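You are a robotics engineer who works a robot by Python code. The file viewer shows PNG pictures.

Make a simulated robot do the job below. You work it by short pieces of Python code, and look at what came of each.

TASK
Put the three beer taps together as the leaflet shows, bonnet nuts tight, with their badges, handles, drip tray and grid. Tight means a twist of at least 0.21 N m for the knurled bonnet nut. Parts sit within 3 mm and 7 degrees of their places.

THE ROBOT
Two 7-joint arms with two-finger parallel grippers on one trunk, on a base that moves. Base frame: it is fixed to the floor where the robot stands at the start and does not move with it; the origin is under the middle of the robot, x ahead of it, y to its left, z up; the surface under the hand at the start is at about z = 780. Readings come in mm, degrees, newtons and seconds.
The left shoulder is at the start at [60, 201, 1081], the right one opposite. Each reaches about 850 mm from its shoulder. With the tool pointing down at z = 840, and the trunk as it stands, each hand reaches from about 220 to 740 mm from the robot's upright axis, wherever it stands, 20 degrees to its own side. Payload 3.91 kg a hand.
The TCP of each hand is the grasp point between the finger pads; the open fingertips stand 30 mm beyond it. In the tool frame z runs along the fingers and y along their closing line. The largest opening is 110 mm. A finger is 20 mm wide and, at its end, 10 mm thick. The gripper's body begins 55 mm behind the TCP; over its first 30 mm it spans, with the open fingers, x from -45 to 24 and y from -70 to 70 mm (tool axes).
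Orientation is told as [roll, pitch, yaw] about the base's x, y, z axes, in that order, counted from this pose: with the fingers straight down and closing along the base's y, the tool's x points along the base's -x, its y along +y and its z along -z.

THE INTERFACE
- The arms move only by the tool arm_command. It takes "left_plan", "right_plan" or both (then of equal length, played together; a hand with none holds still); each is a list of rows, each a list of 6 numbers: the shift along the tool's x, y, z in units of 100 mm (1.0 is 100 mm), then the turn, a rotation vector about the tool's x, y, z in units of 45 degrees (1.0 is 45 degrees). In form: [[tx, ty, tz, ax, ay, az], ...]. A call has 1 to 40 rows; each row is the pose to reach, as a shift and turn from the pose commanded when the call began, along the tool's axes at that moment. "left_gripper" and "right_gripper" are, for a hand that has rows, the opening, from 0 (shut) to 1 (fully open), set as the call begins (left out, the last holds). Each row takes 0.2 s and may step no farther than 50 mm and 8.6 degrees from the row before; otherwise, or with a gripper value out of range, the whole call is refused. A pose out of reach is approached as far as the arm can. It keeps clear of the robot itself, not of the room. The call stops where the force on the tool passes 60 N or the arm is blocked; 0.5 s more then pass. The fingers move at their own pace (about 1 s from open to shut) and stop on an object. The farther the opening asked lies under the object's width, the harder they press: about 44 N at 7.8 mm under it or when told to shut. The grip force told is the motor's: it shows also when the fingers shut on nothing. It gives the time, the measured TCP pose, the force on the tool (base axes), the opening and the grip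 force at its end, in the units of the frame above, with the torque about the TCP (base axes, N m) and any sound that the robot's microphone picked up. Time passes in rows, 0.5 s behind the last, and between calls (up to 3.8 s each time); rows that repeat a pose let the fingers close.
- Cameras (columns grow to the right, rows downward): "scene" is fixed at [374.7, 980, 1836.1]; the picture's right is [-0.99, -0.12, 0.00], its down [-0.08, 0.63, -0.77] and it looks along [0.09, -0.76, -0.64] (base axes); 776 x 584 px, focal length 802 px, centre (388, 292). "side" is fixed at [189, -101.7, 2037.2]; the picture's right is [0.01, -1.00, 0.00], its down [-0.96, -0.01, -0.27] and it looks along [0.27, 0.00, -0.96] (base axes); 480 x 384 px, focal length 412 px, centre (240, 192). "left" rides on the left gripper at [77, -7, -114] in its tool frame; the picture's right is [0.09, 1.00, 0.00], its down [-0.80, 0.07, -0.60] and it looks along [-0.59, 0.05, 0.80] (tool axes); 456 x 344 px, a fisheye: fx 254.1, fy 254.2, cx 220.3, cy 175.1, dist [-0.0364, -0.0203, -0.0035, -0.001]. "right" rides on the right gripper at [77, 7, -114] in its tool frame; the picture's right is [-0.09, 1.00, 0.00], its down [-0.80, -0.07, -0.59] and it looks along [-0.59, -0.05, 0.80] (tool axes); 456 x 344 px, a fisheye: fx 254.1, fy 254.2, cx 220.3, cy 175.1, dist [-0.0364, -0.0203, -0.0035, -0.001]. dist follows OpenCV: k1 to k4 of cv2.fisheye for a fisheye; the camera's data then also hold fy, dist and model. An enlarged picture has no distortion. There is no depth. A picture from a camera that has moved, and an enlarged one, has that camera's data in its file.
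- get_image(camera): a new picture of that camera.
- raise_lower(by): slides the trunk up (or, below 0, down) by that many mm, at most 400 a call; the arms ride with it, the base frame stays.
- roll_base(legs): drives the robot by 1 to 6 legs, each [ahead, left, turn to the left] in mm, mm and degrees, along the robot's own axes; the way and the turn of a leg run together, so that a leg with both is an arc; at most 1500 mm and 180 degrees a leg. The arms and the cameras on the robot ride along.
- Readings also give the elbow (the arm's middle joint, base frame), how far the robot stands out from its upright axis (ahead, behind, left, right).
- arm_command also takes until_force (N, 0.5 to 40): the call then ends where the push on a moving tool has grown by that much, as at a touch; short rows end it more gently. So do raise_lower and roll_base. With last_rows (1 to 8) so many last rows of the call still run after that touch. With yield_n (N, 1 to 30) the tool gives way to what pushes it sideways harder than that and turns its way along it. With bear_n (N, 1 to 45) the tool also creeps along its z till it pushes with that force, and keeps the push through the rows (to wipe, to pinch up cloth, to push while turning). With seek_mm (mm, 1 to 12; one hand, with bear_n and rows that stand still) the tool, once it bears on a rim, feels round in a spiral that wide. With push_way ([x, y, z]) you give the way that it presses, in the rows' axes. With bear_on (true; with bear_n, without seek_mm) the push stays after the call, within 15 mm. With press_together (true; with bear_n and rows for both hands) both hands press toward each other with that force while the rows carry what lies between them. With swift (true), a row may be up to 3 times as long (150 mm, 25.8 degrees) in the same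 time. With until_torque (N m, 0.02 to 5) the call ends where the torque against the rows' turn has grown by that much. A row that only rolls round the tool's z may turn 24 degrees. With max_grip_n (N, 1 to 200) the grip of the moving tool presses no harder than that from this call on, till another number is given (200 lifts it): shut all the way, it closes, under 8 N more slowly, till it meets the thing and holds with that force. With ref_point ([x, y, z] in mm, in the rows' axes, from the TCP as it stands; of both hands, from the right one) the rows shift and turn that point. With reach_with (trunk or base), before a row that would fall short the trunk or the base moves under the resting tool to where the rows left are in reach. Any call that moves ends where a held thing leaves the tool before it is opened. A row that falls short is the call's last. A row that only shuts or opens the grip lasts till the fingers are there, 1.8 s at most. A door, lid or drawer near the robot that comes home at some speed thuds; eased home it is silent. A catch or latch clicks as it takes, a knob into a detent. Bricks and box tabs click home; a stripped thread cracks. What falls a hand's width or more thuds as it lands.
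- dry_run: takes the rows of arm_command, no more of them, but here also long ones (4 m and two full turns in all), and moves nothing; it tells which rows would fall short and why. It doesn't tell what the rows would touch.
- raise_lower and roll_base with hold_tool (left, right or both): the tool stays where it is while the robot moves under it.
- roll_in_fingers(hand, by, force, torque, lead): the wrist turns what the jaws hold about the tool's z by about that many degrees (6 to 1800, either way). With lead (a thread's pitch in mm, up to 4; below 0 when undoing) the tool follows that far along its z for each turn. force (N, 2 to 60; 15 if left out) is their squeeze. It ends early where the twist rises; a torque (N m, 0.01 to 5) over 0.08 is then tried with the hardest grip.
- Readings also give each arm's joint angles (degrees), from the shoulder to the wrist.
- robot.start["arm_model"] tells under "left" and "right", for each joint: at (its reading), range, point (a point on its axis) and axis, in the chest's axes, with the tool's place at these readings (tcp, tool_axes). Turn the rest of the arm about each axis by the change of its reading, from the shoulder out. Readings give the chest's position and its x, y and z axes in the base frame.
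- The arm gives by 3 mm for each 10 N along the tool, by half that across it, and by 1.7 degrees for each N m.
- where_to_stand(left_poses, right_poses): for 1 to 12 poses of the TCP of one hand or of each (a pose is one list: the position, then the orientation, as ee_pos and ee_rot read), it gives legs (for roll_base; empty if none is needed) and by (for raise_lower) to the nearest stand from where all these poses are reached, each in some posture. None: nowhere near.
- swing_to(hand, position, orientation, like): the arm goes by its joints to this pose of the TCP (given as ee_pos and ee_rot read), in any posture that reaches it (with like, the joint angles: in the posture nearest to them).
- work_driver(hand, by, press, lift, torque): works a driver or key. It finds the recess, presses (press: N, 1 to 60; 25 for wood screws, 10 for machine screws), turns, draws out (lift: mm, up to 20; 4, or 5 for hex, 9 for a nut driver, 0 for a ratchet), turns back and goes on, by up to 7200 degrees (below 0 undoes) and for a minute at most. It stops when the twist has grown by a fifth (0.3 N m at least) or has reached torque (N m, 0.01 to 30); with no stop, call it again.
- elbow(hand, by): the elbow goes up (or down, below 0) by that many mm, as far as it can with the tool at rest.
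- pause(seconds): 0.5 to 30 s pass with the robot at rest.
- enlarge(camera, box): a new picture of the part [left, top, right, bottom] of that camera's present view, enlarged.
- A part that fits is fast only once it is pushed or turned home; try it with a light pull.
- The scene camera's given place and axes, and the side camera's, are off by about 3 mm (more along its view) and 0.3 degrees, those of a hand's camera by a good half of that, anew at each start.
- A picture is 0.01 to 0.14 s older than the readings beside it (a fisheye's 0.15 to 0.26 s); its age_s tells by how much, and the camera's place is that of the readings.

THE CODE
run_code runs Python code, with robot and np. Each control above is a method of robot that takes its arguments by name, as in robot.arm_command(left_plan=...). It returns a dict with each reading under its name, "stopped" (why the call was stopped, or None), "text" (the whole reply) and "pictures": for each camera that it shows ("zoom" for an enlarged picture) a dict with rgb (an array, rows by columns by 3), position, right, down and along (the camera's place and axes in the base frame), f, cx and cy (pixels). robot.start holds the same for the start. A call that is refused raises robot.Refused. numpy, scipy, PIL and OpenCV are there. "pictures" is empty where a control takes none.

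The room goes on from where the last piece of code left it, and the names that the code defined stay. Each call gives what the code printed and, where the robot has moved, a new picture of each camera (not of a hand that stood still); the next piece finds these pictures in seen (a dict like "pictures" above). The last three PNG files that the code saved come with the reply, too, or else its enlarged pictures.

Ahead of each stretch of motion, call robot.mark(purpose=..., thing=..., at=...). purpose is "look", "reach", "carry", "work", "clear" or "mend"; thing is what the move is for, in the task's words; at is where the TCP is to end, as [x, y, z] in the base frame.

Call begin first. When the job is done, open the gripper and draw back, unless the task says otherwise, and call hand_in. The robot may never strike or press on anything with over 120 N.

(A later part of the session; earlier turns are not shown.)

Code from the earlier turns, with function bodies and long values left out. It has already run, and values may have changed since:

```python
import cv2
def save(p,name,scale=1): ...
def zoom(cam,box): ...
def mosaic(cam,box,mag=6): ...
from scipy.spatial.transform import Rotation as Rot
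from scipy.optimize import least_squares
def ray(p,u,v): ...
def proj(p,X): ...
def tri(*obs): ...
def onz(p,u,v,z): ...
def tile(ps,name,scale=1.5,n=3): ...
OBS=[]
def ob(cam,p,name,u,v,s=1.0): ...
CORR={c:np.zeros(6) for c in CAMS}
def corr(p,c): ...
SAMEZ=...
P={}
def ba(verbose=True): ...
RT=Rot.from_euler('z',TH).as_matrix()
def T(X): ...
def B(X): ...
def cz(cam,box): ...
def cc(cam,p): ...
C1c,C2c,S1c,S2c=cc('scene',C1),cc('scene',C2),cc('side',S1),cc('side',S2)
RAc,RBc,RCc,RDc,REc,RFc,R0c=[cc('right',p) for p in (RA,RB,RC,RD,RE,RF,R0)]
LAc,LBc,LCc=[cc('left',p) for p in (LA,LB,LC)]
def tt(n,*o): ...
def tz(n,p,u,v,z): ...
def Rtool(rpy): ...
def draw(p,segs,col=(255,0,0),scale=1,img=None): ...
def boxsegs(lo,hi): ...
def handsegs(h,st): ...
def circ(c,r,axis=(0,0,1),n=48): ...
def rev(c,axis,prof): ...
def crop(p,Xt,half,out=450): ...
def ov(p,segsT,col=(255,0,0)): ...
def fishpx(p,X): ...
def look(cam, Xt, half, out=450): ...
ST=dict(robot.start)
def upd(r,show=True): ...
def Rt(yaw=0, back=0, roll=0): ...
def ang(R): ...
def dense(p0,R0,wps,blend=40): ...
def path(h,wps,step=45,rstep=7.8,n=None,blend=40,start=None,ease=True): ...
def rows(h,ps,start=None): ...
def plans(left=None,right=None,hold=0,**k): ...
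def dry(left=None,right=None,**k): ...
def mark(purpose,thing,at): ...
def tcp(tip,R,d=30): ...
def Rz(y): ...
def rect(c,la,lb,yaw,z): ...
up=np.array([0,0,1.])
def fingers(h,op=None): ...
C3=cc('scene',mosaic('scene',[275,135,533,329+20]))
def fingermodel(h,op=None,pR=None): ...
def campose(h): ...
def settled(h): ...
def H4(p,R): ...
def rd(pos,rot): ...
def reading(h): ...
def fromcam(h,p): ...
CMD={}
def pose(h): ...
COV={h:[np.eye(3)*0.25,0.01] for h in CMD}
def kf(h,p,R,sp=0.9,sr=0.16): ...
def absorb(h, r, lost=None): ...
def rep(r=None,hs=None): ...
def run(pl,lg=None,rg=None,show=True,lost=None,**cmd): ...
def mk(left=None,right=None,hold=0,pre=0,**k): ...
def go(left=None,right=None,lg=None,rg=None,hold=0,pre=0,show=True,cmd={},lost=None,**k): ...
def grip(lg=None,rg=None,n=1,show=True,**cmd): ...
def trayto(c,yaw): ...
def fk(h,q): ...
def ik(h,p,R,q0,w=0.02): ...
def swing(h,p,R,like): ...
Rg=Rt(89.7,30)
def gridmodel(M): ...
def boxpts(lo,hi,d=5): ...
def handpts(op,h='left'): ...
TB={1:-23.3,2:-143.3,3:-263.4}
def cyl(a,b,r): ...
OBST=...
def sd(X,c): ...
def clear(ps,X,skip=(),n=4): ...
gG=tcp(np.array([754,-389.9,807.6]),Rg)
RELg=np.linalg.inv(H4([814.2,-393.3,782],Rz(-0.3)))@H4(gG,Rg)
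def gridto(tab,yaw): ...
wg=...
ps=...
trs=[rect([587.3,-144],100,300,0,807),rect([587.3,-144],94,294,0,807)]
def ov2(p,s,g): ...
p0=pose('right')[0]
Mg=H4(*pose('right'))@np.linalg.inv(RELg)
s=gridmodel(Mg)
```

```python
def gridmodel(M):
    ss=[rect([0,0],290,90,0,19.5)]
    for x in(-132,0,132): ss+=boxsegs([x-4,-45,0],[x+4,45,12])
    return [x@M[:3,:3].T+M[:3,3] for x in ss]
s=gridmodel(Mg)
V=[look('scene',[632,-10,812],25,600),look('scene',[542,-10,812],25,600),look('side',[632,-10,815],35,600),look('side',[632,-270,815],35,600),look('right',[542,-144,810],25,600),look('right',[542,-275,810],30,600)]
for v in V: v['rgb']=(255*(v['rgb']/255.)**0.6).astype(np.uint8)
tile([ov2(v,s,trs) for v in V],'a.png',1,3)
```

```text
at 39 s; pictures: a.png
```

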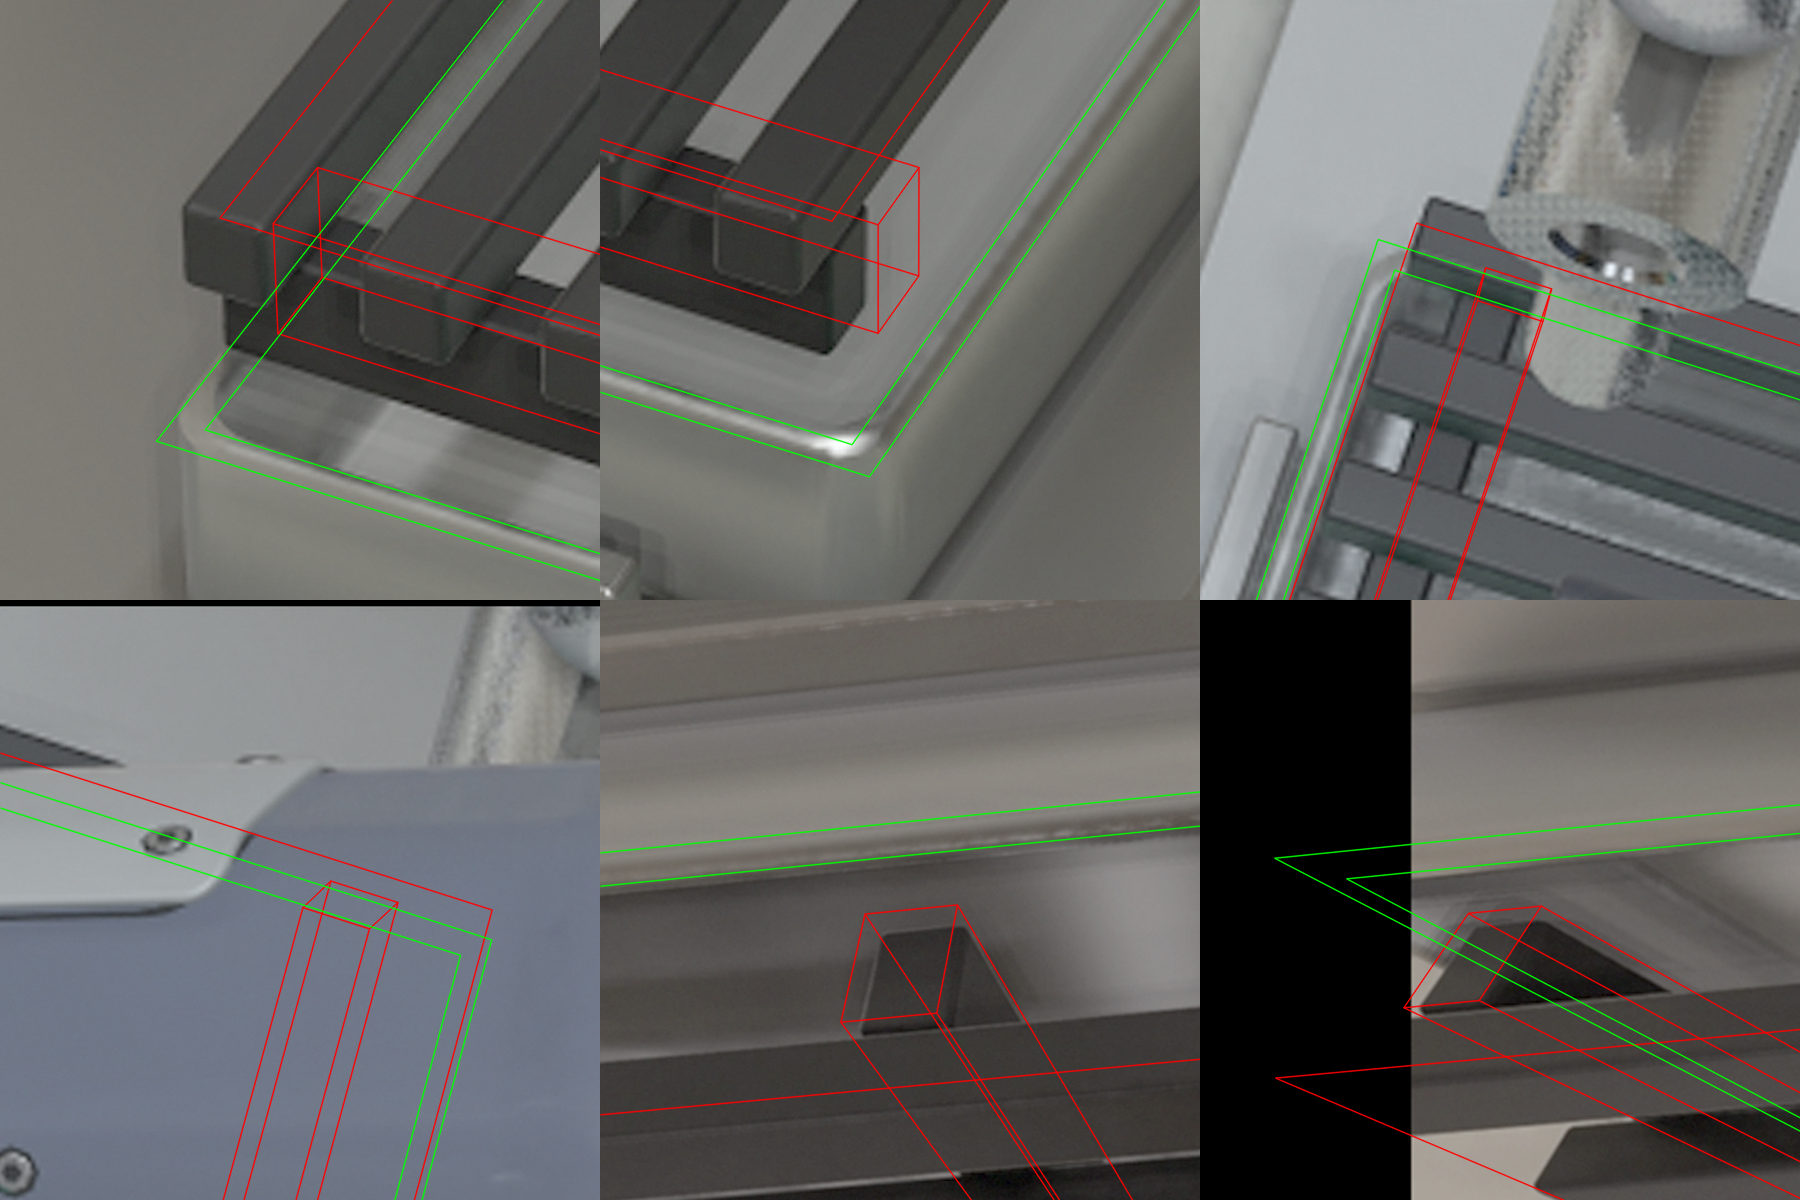

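```python
p0=pose('right')[0]
mark('carry','grid',p0+[-3.1,0,-21])
r=go(right=[(p0+[-3.1,0,0],None,0.5),(p0+[-3.1,0,-25],)],step=3.5,ease=False,cmd=dict(until_force=6),lost=[0,0,1])
Mg=H4(*pose('right'))@np.linalg.inv(RELg);s=gridmodel(Mg);print(Mg[:3,3])
tile([look('scene',[587,-20,810],75,500),look('right',[560,-20,805],60,500),look('right',[560,-270,805],75,500)],'a.png',1,3)
```

```text
right p [572.87 -83.22 842.4 ] rpy [ -0.2  -29.98   0.05] | read-p [ 0.1 -0.1  0. ] [-0.3 -0.  -0.1] F [ 0.4  0.1 -0.6] M [0.05 0.08 0.02] open 7.2 gf 44.1
  stopped: stopped in row 8 (right hand): the force on the tool changed by as much as was asked; the commanded pose now lies on the row's line, as far along as the tool got ["stopped in row 8 (right hand): the force on the tool changed by as much as was asked; the commanded pose now lies on the row's line, as far along as the tool got"]
[ 584.71 -143.6   791.  ]
at 41 s; pictures: scene, right, side, a.png
```

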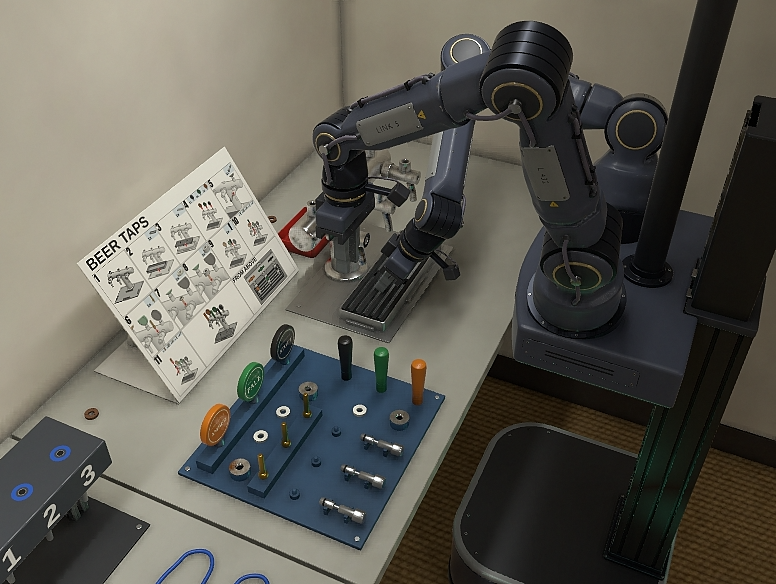

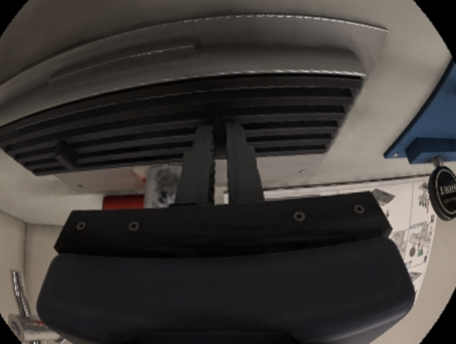

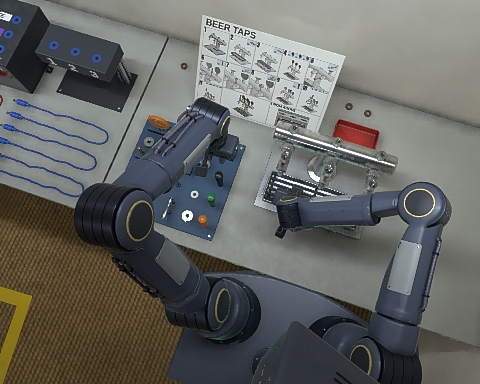

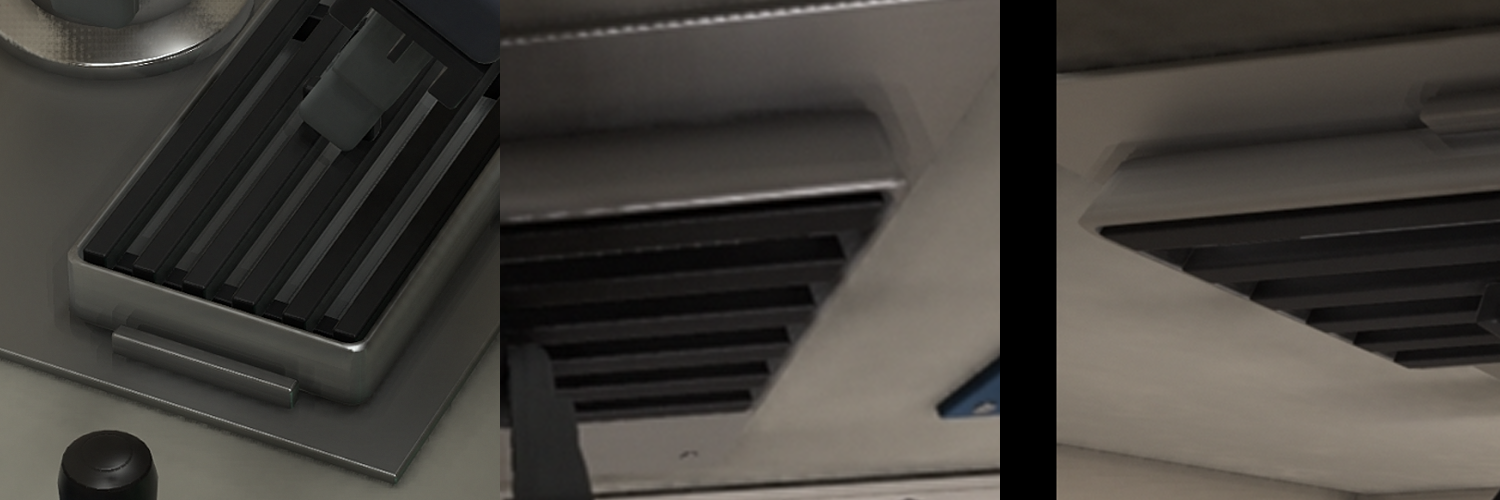

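```python
from scipy.ndimage import map_coordinates, gaussian_filter
def fit2d(p,curves,rng=3.0,sig=0.25,prior=0.0,Xc=None):
    # best picture shift (px) of model curves (bench frame) onto edges
    allp=np.vstack(curves);Xc=allp.mean(0);d=(B(Xc)-p['position'])@p['along'];ppm=p['f']/d
    im=np.sqrt(p['rgb'].astype(float)/255);s=max(sig*ppm,1.0)
    gx=np.stack([gaussian_filter(im[...,c],s,order=(0,1)) for c in range(3)],-1);gy=np.stack([gaussian_filter(im[...,c],s,order=(1,0)) for c in range(3)],-1)
    U=[];N=[]
    for c in curves:
        q=proj(p,B(c))-0.5;L=np.concatenate([[0],np.cumsum(np.linalg.norm(np.diff(q,axis=0),axis=1))]);t=np.arange(0,L[-1],3.)
        if len(t)<3: continue
        q=np.stack([np.interp(t,L,q[:,k]) for k in(0,1)],1);g=np.gradient(q,axis=0);g/=np.linalg.norm(g,axis=1,keepdims=True)+1e-9
        U.append(q);N.append(np.stack([-g[:,1],g[:,0]],1))
    U=np.vstack(U);N=np.vstack(N)
    def sc(sh):
        q=U[None]+sh[:,None];H,W=im.shape[:2];xi=np.clip(np.round(q[...,0]).astype(int),0,W-1);yi=np.clip(np.round(q[...,1]).astype(int),0,H-1)
        v=np.linalg.norm(gx[yi,xi]*N[None,:,0,None]+gy[yi,xi]*N[None,:,1,None],axis=-1)*s
        return np.sqrt(v).mean(1)*(1-prior*(np.linalg.norm(sh,axis=1)/ppm/rng)**2)
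    R_=int(rng*ppm);st_=max(1,int(s/1.2));g=np.arange(-R_,R_+1,st_);sh=np.stack(np.meshgrid(g,g),-1).reshape(-1,2).astype(float)
    b=sh[np.argmax(sc(sh))];g=np.arange(-st_-1,st_+1.1,0.5);sh=b+np.stack(np.meshgrid(g,g),-1).reshape(-1,2);v=sc(sh);w=np.exp((v-v.max())/(v.max()*0.004))
    return (sh*w[:,None]).sum(0)/w.sum()
def shifted(p,sh): q=dict(p);q['cx']=p['cx']+sh[0];q['cy']=p['cy']+sh[1];return q
def rawof(p):
    q=dict(p['raw']);q.update(f=p['f'],cx=p['cx'],cy=p['cy']);return q
PT={n:T(P[n]) for n in P}
for i in TB: PT[f'T{i}']=np.array([617,TB[i],1003.3]);PT[f'F{i}']=np.array([587,TB[i],971.6])
def model(n,X=None):
    X=PT[n] if X is None else X
    if n[0]=='W': return rev(X,up,[(0,12),(0,5.3)])
    if n[0]=='N': return rev(X,up,[(0,16.5),(0,6.3)])
    if n[0]=='T': return rev(X,up,[(0,12),(0,9)])
    if n[0]=='B': return rev(X,up,[(0,11),(0,5.8)])
    if n[0]=='F': return rev(X,(1,0,0),[(0,14),(0,7.8)])
    if n[0]=='L': return rev(X,up,[(0,2.6)])
    if n[0]=='s': return rev(X,up,[(0,4)])
    if n[0]=='p': return rev(X,up,[(0,3.5)])
VIEWS=[]
def survey(cam,names,name='a.png',size=220,rng=4):
    ims=[];out=[]
    for n in names:
        p=look(cam,PT[n],22 if n[0] in 'NTFWB' else 12,330);m=model(n);sh=fit2d(p,m,rng)
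        out.append((n,rawof(p),*(proj(p,B(PT[n]))+sh)))
        im=cv2.resize(ov(shifted(p,sh),m),(size,size),interpolation=cv2.INTER_AREA);cv2.putText(im,n,(3,16),0,0.6,(0,255,0),2);ims.append(im)
    return out,ims
o1,i1=survey('left',['W1','W2','W3','N1','N2','T1','F1','T2','F2','L1','L2','L3','scrBL','pBL'],rng=5)
o2,i2=survey('side',['T1','T2','T3','B1','B2','B3','F1'])
o3,i3=survey('scene',['T3','F3','W1','W2','W3','N1','N2'])
tile(i1+i2+i3,'a.png',1,7)
p,R=pose('left')
GS=look('scene',p+[-10,0,-10+50],65,900);GH=cz('left',[50,100,390,260])
tile([GS],'b.png',1);GH1=cz('left',[60,185,150,240]);GH2=cz('left',[285,200,375,250]);GH3=cz('left',[165,110,275,190]);tile([GH1,GH2,GH3],'c.png',1.2)
```

```text
at 41 s; pictures: a.png, b.png, c.png
```

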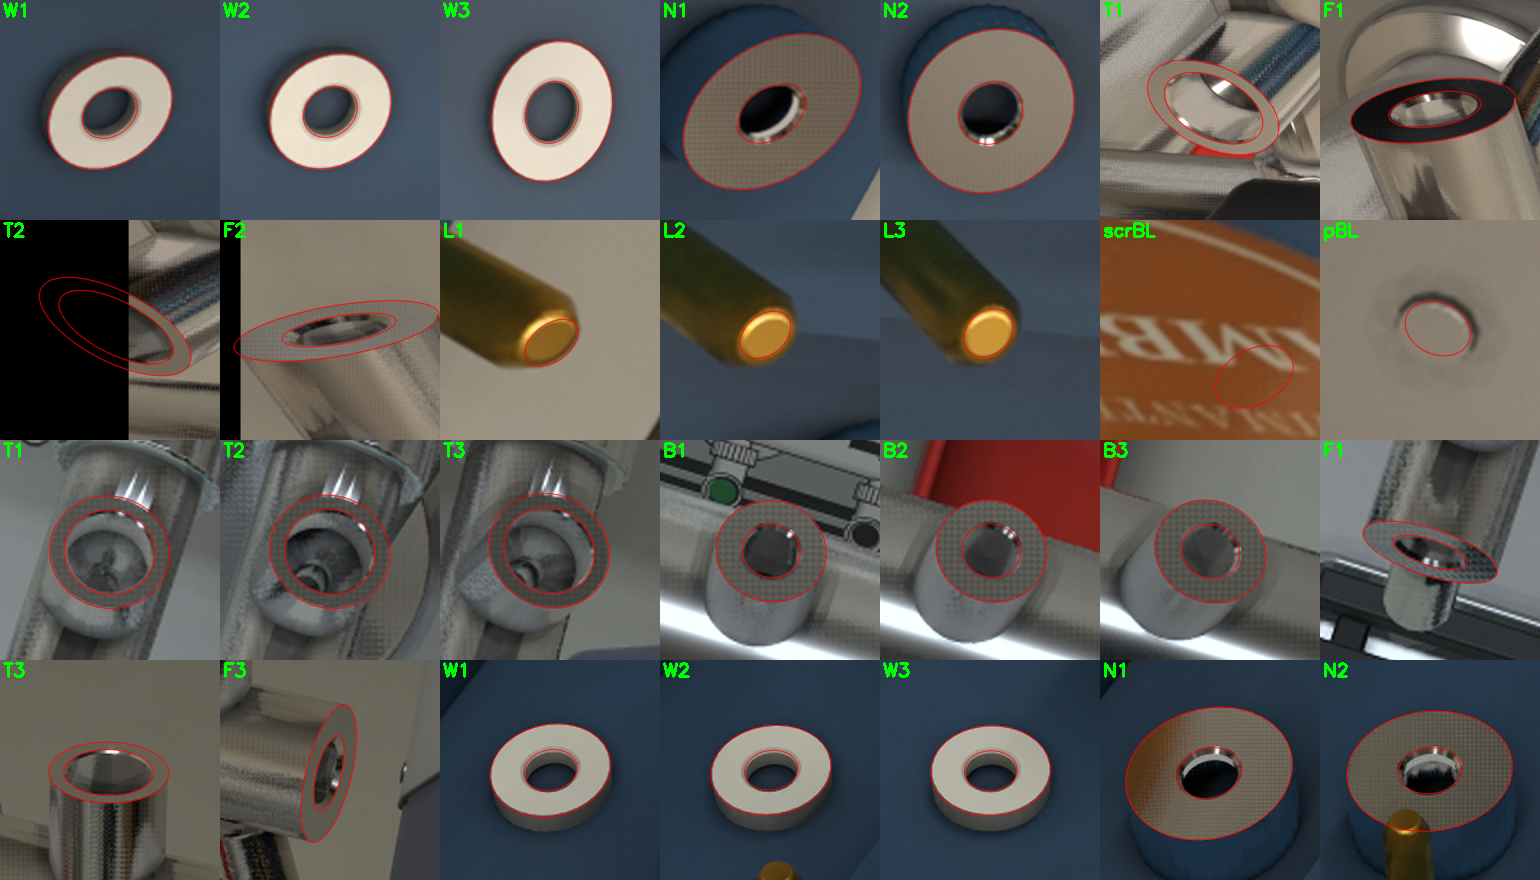

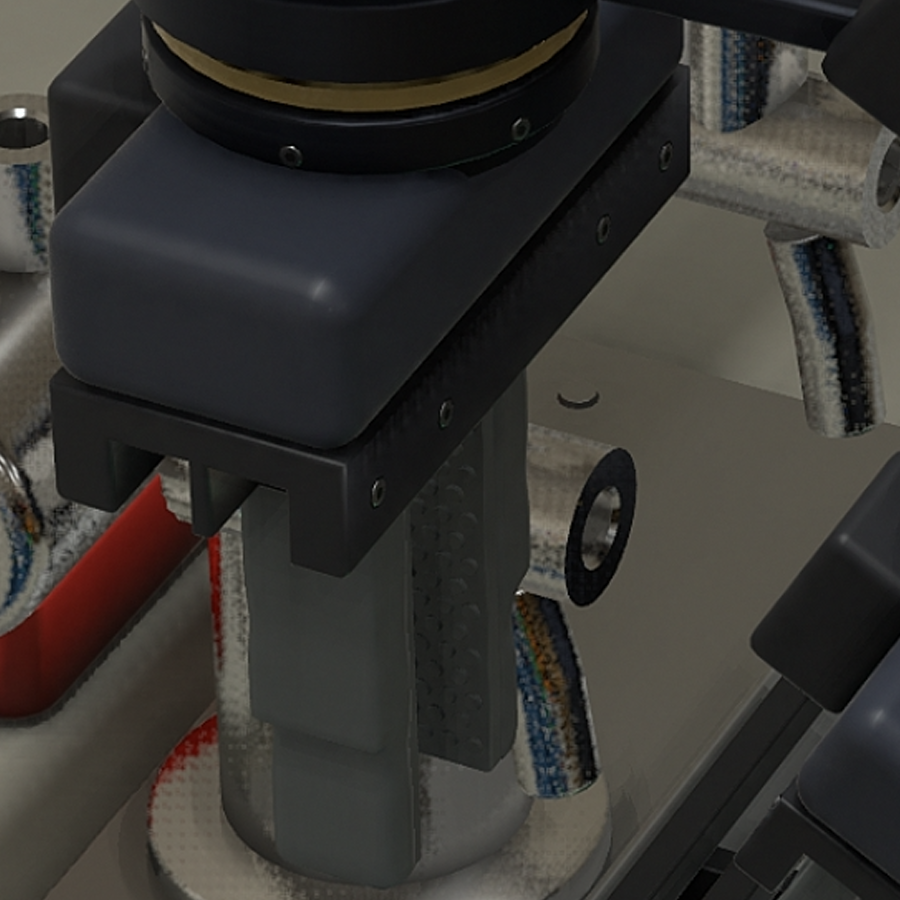

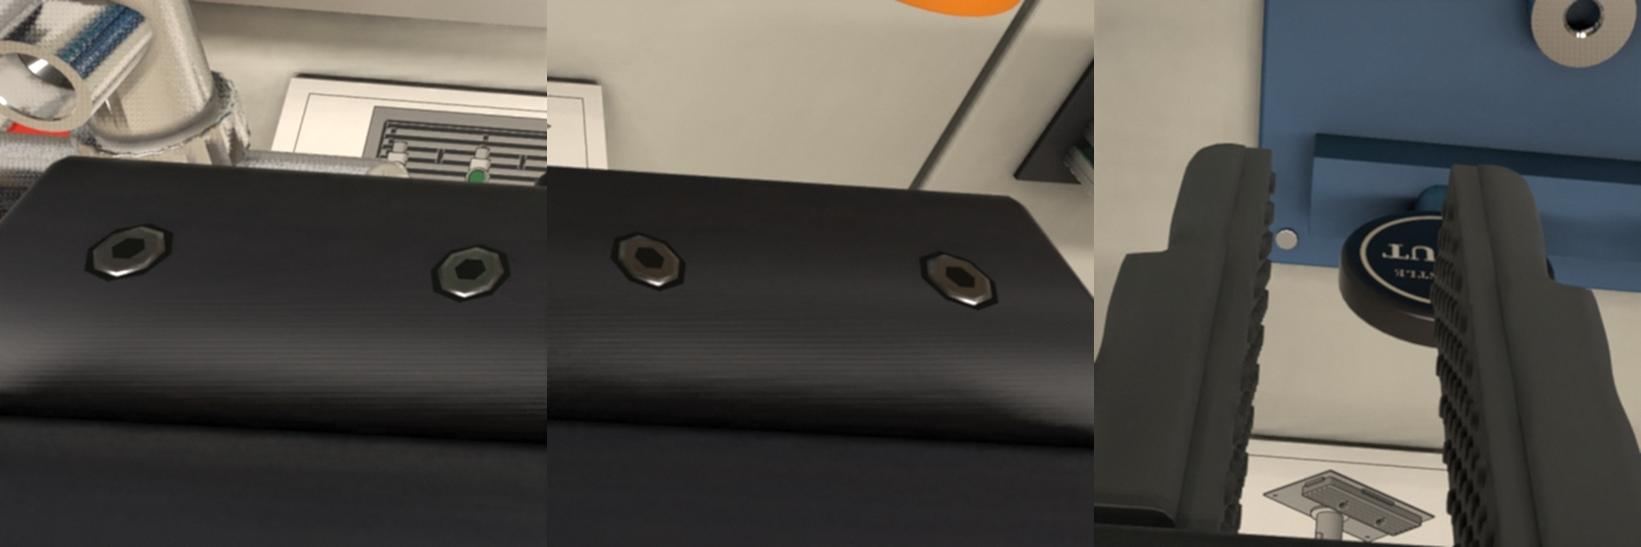

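```python
OBS_old=list(OBS)
auto={'W1','W2','W3','N1','N2','N3','T1','T2','T3','B1','B2','B3','F1','F2','F3'}
OBS[:]=[o for o in OBS if o[2] not in auto]
def addauto(cam,pc,names,key=None,s=0.6):
    for n in names:
        p=crop(pc,PT[n],22,330);sh=fit2d(p,model(n),2.5);ob(key or cam,rawof(p),n,*(proj(p,B(PT[n]))+sh),s)
addauto('scene',C2c,['W1','W2','W3','N1','N2','N3']);addauto('scene',C3,['T1','T2','T3','B1','B2','B3','F1','F2','F3'])
addauto('side',S2c,['W1','W2','W3','N1','N2','N3']);addauto('side',S1c,['F2','F3'])
for n,p,u,v in o2: ob('side',p,n,u,v,0.6)
addauto('right',REc,['T1','F1']);addauto('right',RFc,['T3','B3','F3']);addauto('right',RBc,['W3','N2']);addauto('right',RAc,['N3'],s=1)
addauto('left',LAc,['N3','W3']);addauto('left',LBc,['W1','N1'])
for n,p,u,v in o1:
    if n not in('scrBL','T2','L1'): ob('L2',p,n,u,v,0.5 if n[0] in'WNTF' else 1)
for n,u,v in[('g1',378,493),('g2',447,414),('g3',603,229),('g4',666,156)]: ob('scene',rawof(GS),n,u,v,0.5)
for n,p,u,v in[('g4',GH1,128,250),('g3',GH1,470,271),('g2',GH2,648-547,259),('g1',GH2,959-547,278)]: ob('L2',rawof(p),n,u/1.2,v/1.2,0.3)
CAMS=['scene','side','left','right','L2'];CORR['L2']=np.zeros(6)
SIG={'scene':[2,2,4,.2,.2,.2],'side':[2,2,4,.2,.2,.2],'left':[1.5,1.5,2.3,.25,.25,.25],'right':[1.5,1.5,2.3,.25,.25,.25],'L2':[3,3,3,.3,.3,.3]}
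SAMEZ.append(['g1','g2','g3','g4'])
def ba():
    names=sorted({o[2] for o in OBS});nc=6*len(CAMS)
    for n in names:
        if n not in P: P[n]=tri(*[(corr(o[1],CORR[o[0]]),o[3],o[4]) for o in OBS if o[2]==n])[0]
    idx={n:i for i,n in enumerate(names)}
    x0=np.concatenate([CORR[c] for c in CAMS]+[P[n] for n in names])
    def f(x,det=False):
        cs={c:x[6*i:6*i+6] for i,c in enumerate(CAMS)};X=x[nc:].reshape(-1,3);r=[];cache={}
        for cam,p,n,u,v,s in OBS:
            if cam not in cache: cache[cam]=corr(p,cs[cam])
            q=dict(cache[cam]);q.update(f=p['f'],cx=p['cx'],cy=p['cy'])
            d=np.linalg.norm(X[idx[n]]-q['position']);e=(proj(q,X[idx[n]])-(u,v))/p['f']*d;r+=list(e/(s*0.3))
            if det and np.linalg.norm(e)>0.5*s: print('  res',cam,n,e)
        for c in CAMS: r+=list(cs[c]/np.array(SIG[c]))
        for g in SAMEZ:
            z=np.array([X[idx[n],2] for n in g if n in idx]); r+=list((z-z.mean())/0.15)
        return np.array(r)
    s=least_squares(f,x0,loss='soft_l1',f_scale=2)
    for i,c in enumerate(CAMS): CORR[c]=s.x[6*i:6*i+6];print(c,CORR[c])
    for n in names: P[n]=s.x[nc+3*idx[n]:nc+3+3*idx[n]]
    f(s.x,True);print(s.cost)
ba()
for n in sorted(P):
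    if n[0] in 'WNTBFLHg': print(n,T(P[n]),end='; ')
p,R=pose('left');print();print(p,ang(R))
for n in('g1','g2','g3','g4'): print(n,R.T@(T(P[n])-p))
cam2=corr(GH1['raw'],CORR['L2']);print('cam in tool',R.T@(T(cam2['position'])-p))
g=corr(rawof(GS),CORR['scene']);g['rgb']=GS['rgb'];h3=corr(GH3['raw'],CORR['L2'])
tile([cv2.resize(ov(g,fingermodel('left')),(700,700)),cv2.resize(ov(h3,fingermodel('left')),(700,700))],'a.png',1)
```

```text
scene [ 0.07 -0.14  0.94  0.09  0.32 -0.09]
side [ 0.06  1.4   0.09  0.01 -0.22  0.01]
left [-0.08  1.05  1.17  0.09  0.23 -0.04]
right [-0.1  -0.31 -1.04 -0.26  0.05  0.02]
L2 [ 1.12  0.03  0.64 -0.04  0.13 -0.16]
  res scene Hg [0.99 0.22]
  res scene Ho [1.6  0.12]
  res right Ho [-0.48  1.24]
  res right Hk [-0.09  1.1 ]
  res left Hg [-0.26  2.69]
37.54414193943014
B1 [ 697.52  -22.1  1021.13]; B2 [ 697.67 -142.12 1021.15]; B3 [ 697.93 -262.23 1021.14]; F1 [587.36 -22.3  971.25]; F2 [ 587.61 -142.31  971.21]; F3 [ 587.74 -262.29  971.28]; Hg [476.71 147.21 884.94]; Hk [546.83 147.52 884.94]; Ho [406.31 147.04 884.97]; L1 [556.66 412.25 860.01]; L2 [556.87 342.52 860.01]; L3 [557.06 272.6  860.07]; N1 [602.88 411.22 805.21]; N2 [588.02 214.84 805.15]; N3 [415.02 207.14 805.16]; T1 [ 617.29  -22.26 1003.37]; T2 [ 617.53 -142.26 1003.29]; T3 [ 617.76 -262.27 1003.33]; W1 [612.3  334.84 793.91]; W2 [606.29 271.75 793.89]; W3 [488.24 212.24 793.88]; g1 [ 516.37  187.91 1136.48]; g2 [ 516.33  167.11 1136.63]; g3 [ 516.71  116.61 1136.69]; g4 [ 516.83   95.71 1136.72]; 
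[ 538.06  142.53 1071.  ] [-0.2  -0.1   0.15]
g1 [ 21.45  45.21 -65.67]
g2 [ 21.55  24.41 -65.75]
g3 [ 21.3  -26.09 -65.64]
g4 [ 21.24 -46.99 -65.6 ]
cam in tool [  74.91   -5.91 -114.61]
at 41 s; pictures: a.png
```

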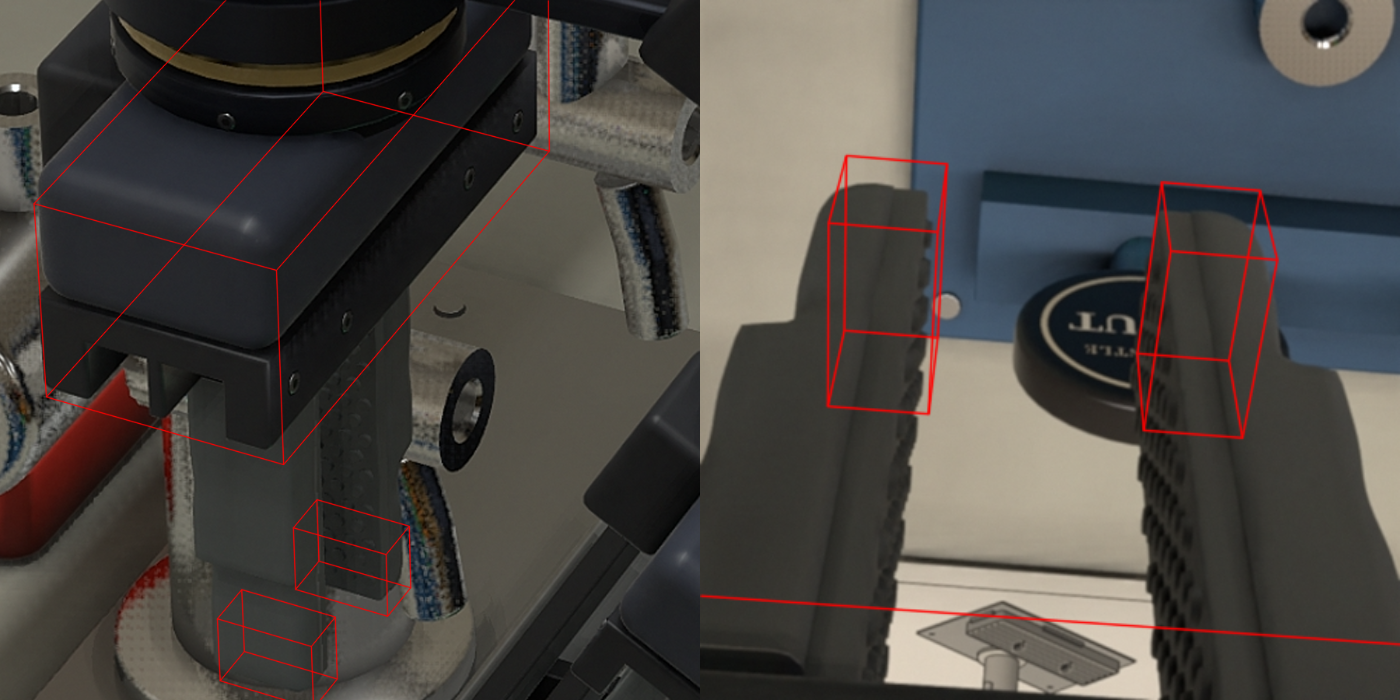

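```python
def ontool(pic,u,v,k,val):
    o,d=ray(pic,u,v);o=R.T@(T(o)-p);d=R.T@T(d);return o+d*(val-o[k])/d[k]
for n,u,v in[('rail tl',51,380),('rail tr',347,464),('rail bl',57,497),('rail br',343,579)]: print(n,ontool(g,u,v,1,55-0.87))
for n,u,v in[('near finger L',273,800),('near finger R',411,830),('tip',340,880)]: print(n,ontool(g,u,v,1,10.8+10-0.87))
for n,u,v in[('far finger R',488,740),('tip',455,763)]: print(n,ontool(g,u,v,1,-10.8-0.87))
for n,u,v in[('hand: pad tip L',226*456/700,190*456/700),('pad tip R',460*456/700,211*456/700)]: print(n,ontool(h3,u,v,0,8.0))
```

```text
rail tl [-24.57  54.13 -76.56]
rail tr [ 21.54  54.13 -76.35]
rail bl [-24.82  54.13 -56.51]
rail br [ 20.23  54.13 -56.39]
near finger L [-11.62  19.93  16.97]
near finger R [11.31 19.93 14.97]
tip [-0.89 19.93 28.44]
far finger R [  8.   -11.67  21.33]
tip [  2.3  -11.67  27.55]
hand: pad tip L [  8.   -12.67  27.93]
pad tip R [ 8.   10.75 27.6 ]
at 41 s; pictures: none, as the robot has not moved
```

```python
pt=p+R@[-1.7,-0.9,-1.3];CMD['left']=(pt,R);COV['left']=[np.eye(3)*0.09,0.006]
Mc=np.stack([cam2['right'],cam2['down'],cam2['along']],1)
MOUNT2={'left':(R.T@(T(cam2['position'])-pt),R.T@RT.T@Mc)};print(MOUNT2)
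BIAS={'left':np.array([1.2,0,1.0]),'right':np.zeros(3)}
def reading(h): return T(ST[h+'_ee_pos'])+BIAS[h], RT.T@Rtool(ST[h+'_ee_rot'])
_fromcam=fromcam
def fromcam(h,p):
    e=_fromcam(h,p);e[:3,3]+=BIAS[h];return e
def repose(q,h='left'):
    p,R=pose(h);q['position']=B(p+R@MOUNT2[h][0]);q['right'],q['down'],q['along']=(RT@R@MOUNT2[h][1]).T;return q
def cz(cam,box):
    p=zoom(cam,box);q=corr(p,CORR[cam]);q['raw']=p;q['cam']=cam
    return repose(q) if cam=='left' else q
PT={n:T(P[n]) for n in P}
for i,b in {1:-22.25,2:-142.25,3:-262.25}.items():
    TB[i]=b;da=(i-2)*0.21
    PT[f'T{i}']=np.array([617.53+da,b,1003.3]);PT[f'F{i}']=np.array([587.53+da,b,971.3]);PT[f'B{i}']=np.array([697.65+da,b+0.08,1021.2])
def front(c,r,a0=100,a1=260,n=24):
    t=np.radians(np.linspace(a0,a1,n));return np.array(c,float)+r*np.stack([np.cos(t),np.sin(t),0*t],1)
def badgeface(c): return [circ(np.array(c)+[-6.1,0,0],27.3,(1,0,0))]
BAD={}
ims=[]
for n,b in[('stout',177),('pale',282),('amber',387)]:
    c=np.array([657.3,b,853.8]);obs=[]
    for cam in('scene','side'):
        q=look(cam,c,42,400);sh=fit2d(q,badgeface(c),3,sig=0.6);obs.append((q,*(proj(q,B(c))+sh)));ims.append(ov(shifted(q,sh),badgeface(c)+[circ(c+[0,0,0],32.5,(1,0,0))]))
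    print(n,tri(*obs)[1],T(tri(*obs)[0]));BAD[n]=T(tri(*obs)[0])
R0_=Rt(0,0)
pr,Rr=pose('right')
wr=[(pr-Rr[:,2]*40,None,15),(np.array([510,-200,930.]),None,60),(np.array([520,-470,1000.]),Rt(10,15))]
wl=[(np.array([657.3,177,925.]),R0_)]
pl=mk(left=wl,right=wr,pre=3);print(clear(pl['right'],handpts(24,'right')),clear(pl['left'],handpts(82)))
q=np.array(ST['right_joint angles'])
for p_,R_ in pl['right'][::3]+pl['right'][-1:]:
    q,e,el=ik('right',p_,R_,q);print(np.round(q),round(e,1),np.round(el))
tile(ims,'a.png',0.7,6)
```

```text
{'left': (array([  76.61,   -5.01, -113.31]), array([[ 0.09, -0.8 , -0.59],
       [ 1.  ,  0.07,  0.05],
       [ 0.  , -0.6 ,  0.8 ]]))}
stout [1.12 1.12] [658.6  177.92 855.83]
pale [1.72 1.72] [656.52 281.6  853.61]
amber [0.09 0.09] [657.35 387.65 855.04]
[('spout2', (25.7, 0)), ('spout1', (25.8, 2)), ('tap2', (33.8, 4)), ('tap1', (40.4, 0))] [('bar', (96.0, 11)), ('tap1', (110.5, 7)), ('neck1', (110.8, 6)), ('ring1', (112.2, 9))]
[ -6.  81.  37. 104.  61. -67. -62.] 0.0 [ 524. -335. 1195.]
[ -6.  79.  39. 107.  63. -69. -61.] 0.0 [ 521. -337. 1211.]
[  5.  62.  42. 129.  64. -68. -59.] 0.0 [ 489. -429. 1275.]
[ 29.  38.  44. 137.  74. -46. -85.] 0.0 [ 375. -533. 1352.]
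[  67.   29.   65.  129.  106.  -41. -141.] 0.0 [ 256. -593. 1361.]
[  78.   30.   71.  123.  115.  -46. -159.] 0.0 [ 228. -604. 1354.]
at 41 s; pictures: a.png
```

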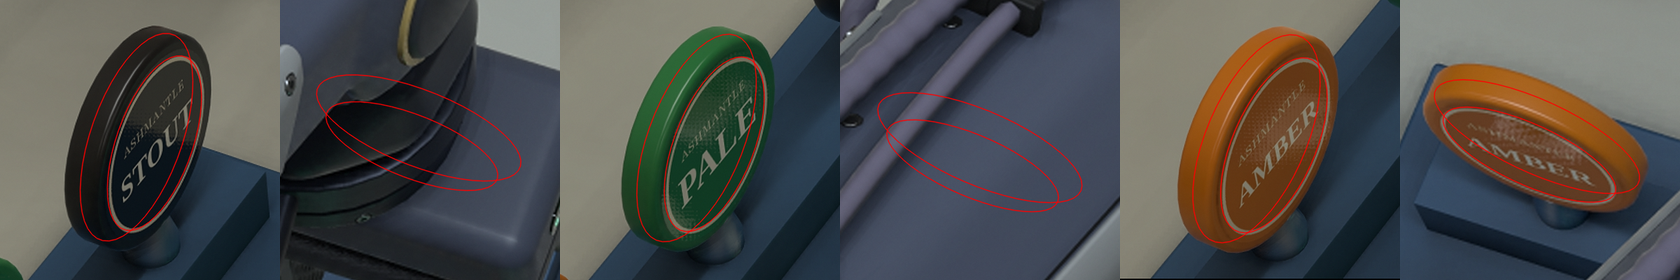

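```python
BAD={'stout':np.array([657.5,177.6,855.]),'pale':np.array([657.4,282.6,855.]),'amber':np.array([657.35,387.6,855.])}
def sim(h,ps,every=3):
    q=np.array(ST[h+'_joint angles']);out=[]
    for i,(p_,R_) in enumerate(ps):
        q,e,el=ik(h,p_,R_,q)
        if i%every==0 or i==len(ps)-1: print(i,np.round(q),round(e,1),np.round(el))
for wr in ([(pr-Rr[:,2]*40,None,15),(np.array([515,-130,960.]),Rt(0,10),50),(np.array([510,-350,1020.]),Rt(0,-10),60),(np.array([560,-480,1040.]),Rt(0,-5))],
           [(pr-Rr[:,2]*40,None,15),(np.array([510,-150,960.]),Rt(0,30),50),(np.array([540,-350,1080.]),Rt(0,45),60),(np.array([660,-480,1080.]),Rt(0,40))]):
    pl=mk(left=[(BAD['stout']+up*70,R0_)],right=wr,pre=3);print(clear(pl['right'],handpts(24,'right')));sim('right',pl['right'])
```

```text
[('spout2', (25.7, 0)), ('spout1', (25.8, 2)), ('tap2', (27.6, 5)), ('tap1', (40.4, 0))]
0 [ -6.  81.  37. 104.  61. -67. -62.] 0.0 [ 524. -335. 1195.]
3 [ -6.  78.  39. 107.  63. -69. -61.] 0.0 [ 521. -337. 1211.]
6 [  7.  64.  56. 114.  96. -71. -84.] 0.0 [ 492. -436. 1264.]
9 [  32.   53.   67.  116.  114.  -77. -110.] 0.0 [ 421. -553. 1277.]
12 [  53.   47.   74.  109.  120.  -86. -135.] 0.0 [ 341. -613. 1284.]
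15 [  62.   46.   76.   99.  117.  -87. -151.] 0.0 [ 307. -631. 1282.]
[('spout2', (25.7, 0)), ('spout1', (25.8, 2)), ('tap2', (35.2, 4)), ('tap3', (39.1, 9))]
0 [ -6.  81.  37. 104.  61. -67. -62.] 0.0 [ 524. -335. 1195.]
3 [ -6.  78.  39. 107.  63. -69. -61.] 0.0 [ 521. -337. 1211.]
6 [  2.  59.  49. 127.  74. -71. -62.] 0.0 [ 481. -418. 1297.]
9 [ 24.  34.  57. 139.  72. -58. -71.] 0.0 [ 362. -518. 1374.]
12 [ 51.  10.  55. 134.  74. -24. -90.] 0.0 [ 229. -505. 1433.]
15 [  59.   23.   55.  113.  103.  -25. -136.] 0.0 [ 261. -561. 1389.]
16 [  59.   25.   56.  110.  105.  -27. -140.] 0.0 [ 266. -570. 1380.]
at 41 s; pictures: none, as the robot has not moved
```

```python
wr=[(pr-Rr[:,2]*40,None,15),(np.array([510,-150,960.]),Rt(0,30),50),(np.array([535,-340,1080.]),Rt(0,45),60),(np.array([560,-450,1110.]),Rt(0,48))]
pl=mk(left=[(BAD['stout']+up*70,R0_)],right=wr,pre=3)
mark('clear','grid',wr[-1][0])
r=run(pl,lg=82,rg=24);print(ST['right_joint angles'],T(ST['right_elbow']),ST['stands out'],ST['left_joint angles'])
ACT=['left']
SCR=np.array([[23.1,y,-64.35] for y in(46.1,25.25,-25.25,-46.1)])
def lab(im,t,size):
    im=cv2.resize(im,(size,size),interpolation=cv2.INTER_AREA);cv2.putText(im,t,(3,16),0,0.55,(0,255,0),1,cv2.LINE_AA);return im
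def locate(items,rng=3.5,apply=True,size=220,screws=False):
    # items: names or (name,point,curves,half); refines the left hand's pose from its own camera
    p0,R0=pose('left');obs=[];ims=[]
    for it in items:
        n,X,m,hf=(it,PT[it],model(it),22) if isinstance(it,str) else it
        q=look('left',X,hf,330);sh=fit2d(q,m,rng,prior=0.1);obs.append((q,X,proj(q,B(X))+sh));ims.append(lab(ov(shifted(q,sh),m),n,size))
    so=None
    if screws:
        X=SCR@R0.T+p0;q=look('scene',X.mean(0),48,800);m=[circ(x,r_,R0[:,0],24) for x in X for r_ in(1.0,1.9)];sh=fit2d(q,m,3,sig=0.15);so=(q,proj(q,B(X.mean(0)))+sh);ims.append(lab(ov(shifted(q,sh),m),'screws',size))
    Lc=np.linalg.cholesky(np.linalg.inv(COV['left'][0]+np.eye(3)*0.6)).T;sr=np.sqrt(COV['left'][1]+0.004)
    def f(x):
        R=Rot.from_rotvec(np.radians(x[3:])).as_matrix()@R0;p=p0+x[:3];r=[]
        for q,X,uv in obs:
            w=dict(q);w['position']=B(p+R@MOUNT2['left'][0]);w['right'],w['down'],w['along']=(RT@R@MOUNT2['left'][1]).T
            r+=list((proj(w,B(X))-uv)/q['f']*np.linalg.norm(B(X)-w['position'])/0.25)
        if so: r+=list((proj(so[0],B(p+R@SCR.mean(0)))-so[1])/so[0]['f']*1300/0.3)
        return np.concatenate([r,Lc@x[:3],x[3:]/sr])
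    s=least_squares(f,np.zeros(6),loss='soft_l1',f_scale=1.5);C=np.linalg.inv(s.jac.T@s.jac)
    print('  locate d',s.x[:3],'rot',s.x[3:],'sd',np.sqrt(np.diag(C))[:3],'res',np.round(s.fun[:-6]*0.25,1))
    if apply:
        CMD['left']=(p0+s.x[:3],Rot.from_rotvec(np.radians(s.x[3:])).as_matrix()@R0);COV['left']=[C[:3,:3],float(np.diag(C)[3:].mean())]
        print('  world-reading',CMD['left'][0]-T(ST['left_ee_pos']))
    return ims
def badgeitem(n): return (n,BAD[n],[circ(BAD[n]+[-6.1,0,0],r_,(1,0,0)) for r_ in(26.7,27.9)],38)
ims=locate([badgeitem('stout'),badgeitem('pale'),'N2','W2','W1'],screws=True)
tile(ims+[lab(look('scene',[587,-144,810],130,440)['rgb'],'',440)],'a.png',1,7)
```

```text
left p [658.06 177.48 925.1 ] rpy [-0.08 -0.    0.03] | read-p [ 3.  -0.6  0.5] [-0.3 -0.   0.1] F [-0.5 -0.7  0.4] M [-0.02 -0.03 -0.02] open 82.5 gf 0.2
  right p [ 559.7  -450.25 1110.  ] rpy [ -0.05 -47.9    0.07] | read-p [-0.4 -0.3  0. ] [-0.1  0.3  0.1] F [0.  0.  0.2] M [0.   0.02 0.  ] open 24.0 gf 0.0
[42.3, -4.2, 26.3, 132.7, 39.1, 0.1, -63.2] [ 172.54 -450.25 1459.3 ] [572.0, 287.0, 407.0, 369.0] [15.3, 45.3, 1.6, 84.6, -27.4, 48.4, 3.8]
  locate d [-0.06 -1.08  0.12] rot [-0.07  0.07  0.1 ] sd [0.2  0.19 0.37] res [-0.   0.7 -0.1  0.6  0.1 -0.1  0.  -0.2 -0.1 -0.3 -0.  -0.2]
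  world-reading [-1.84 -0.45  0.61]
at 46 s; pictures: scene, right, left, side
```

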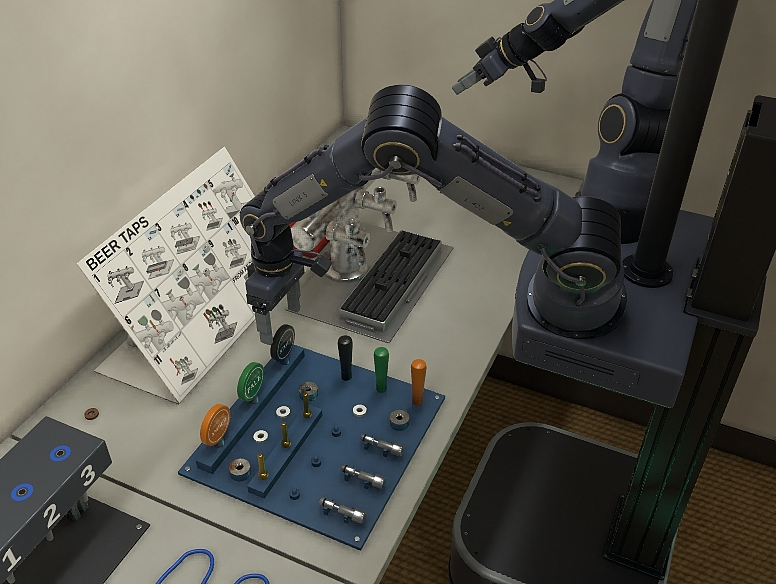

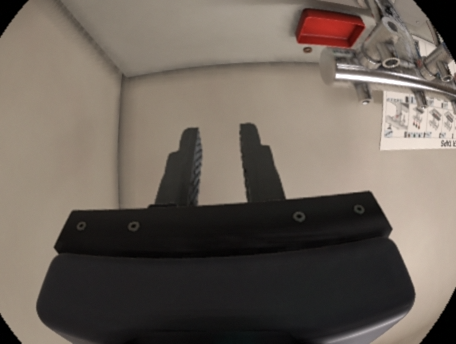

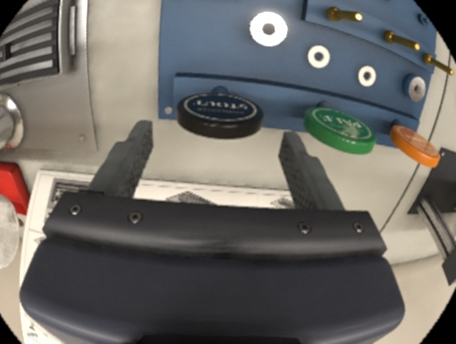

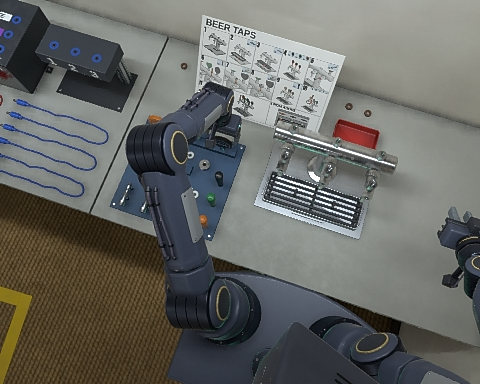

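```python
for i,b in TB.items():
    OBST.update({f'tap{i}':cyl([587.5,b,971.3],[670,b,971.3],14.5),f'ring{i}':cyl([648,b,971.3],[665,b,971.3],20),f'neck{i}':cyl([617.5,b,972],[617.5,b,1003.3],12),f'spout{i}':cyl([603,b,960],[595,b,915],8),f'sock{i}':cyl([697.6,b,990],[697.6,b,1021.2],11)})
def pick_badge(n,i):
    g=BAD[n]+[0,0,17]
    mark('reach',n+' badge',g)
    go(left=[(np.array([*g[:2],pose('left')[0][2]-12]),R0_,5),(g,)],step=30,show=False)
    grip(lg=0)
    assert 58<ST['left_opening']<68
    global EPS
    p,R=pose('left');EPS=R.T@(BAD[n]-[0,0,47]-p);EPS[1]=0   # collar foot in tool axes
    hv=PT[f'B{i}']+up*25-R0_@EPS
    mark('carry',n+' badge',hv-up*25)
    go(left=[(g+up*65,None,35),(np.array([675,110,1130.]),None,60),(hv+up*18,None,15),(hv,)])
pick_badge('stout',3)
p,R=pose('left');foot=p+R@EPS
pinm=lambda f,R=R0_:[circ(f,8,R[:,2]),circ(f+R[:,2]*16,5,R[:,2])]
s=pinm(foot)+model('B3')
tile([ov(look('left',foot-up*15,25,600),s),ov(look('scene',foot-up*12,25,600),s),ov(look('side',foot-up*12,40,600),s)],'a.png',1,3)
```

```text
left p [657.5  177.62 872.09] rpy [ 0.07 -0.05 -0.09] | read-p [0.4 0.3 0.6] [ 0.1 -0.  -0.2] F [0.1 0.9 2.8] M [ 0.05 -0.03 -0.01] open 65.9 gf 44.1
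  left p [ 698.19 -261.88 1110.63] rpy [ 0.08 -0.04 -0.17] | read-p [0.5 0.6 0.6] [ 0.   0.  -0.3] F [-0.3  0.2 -0.8] M [-0.01 -0.    0.01] open 65.9 gf 43.7
at 53 s; pictures: scene, left, side, a.png
```

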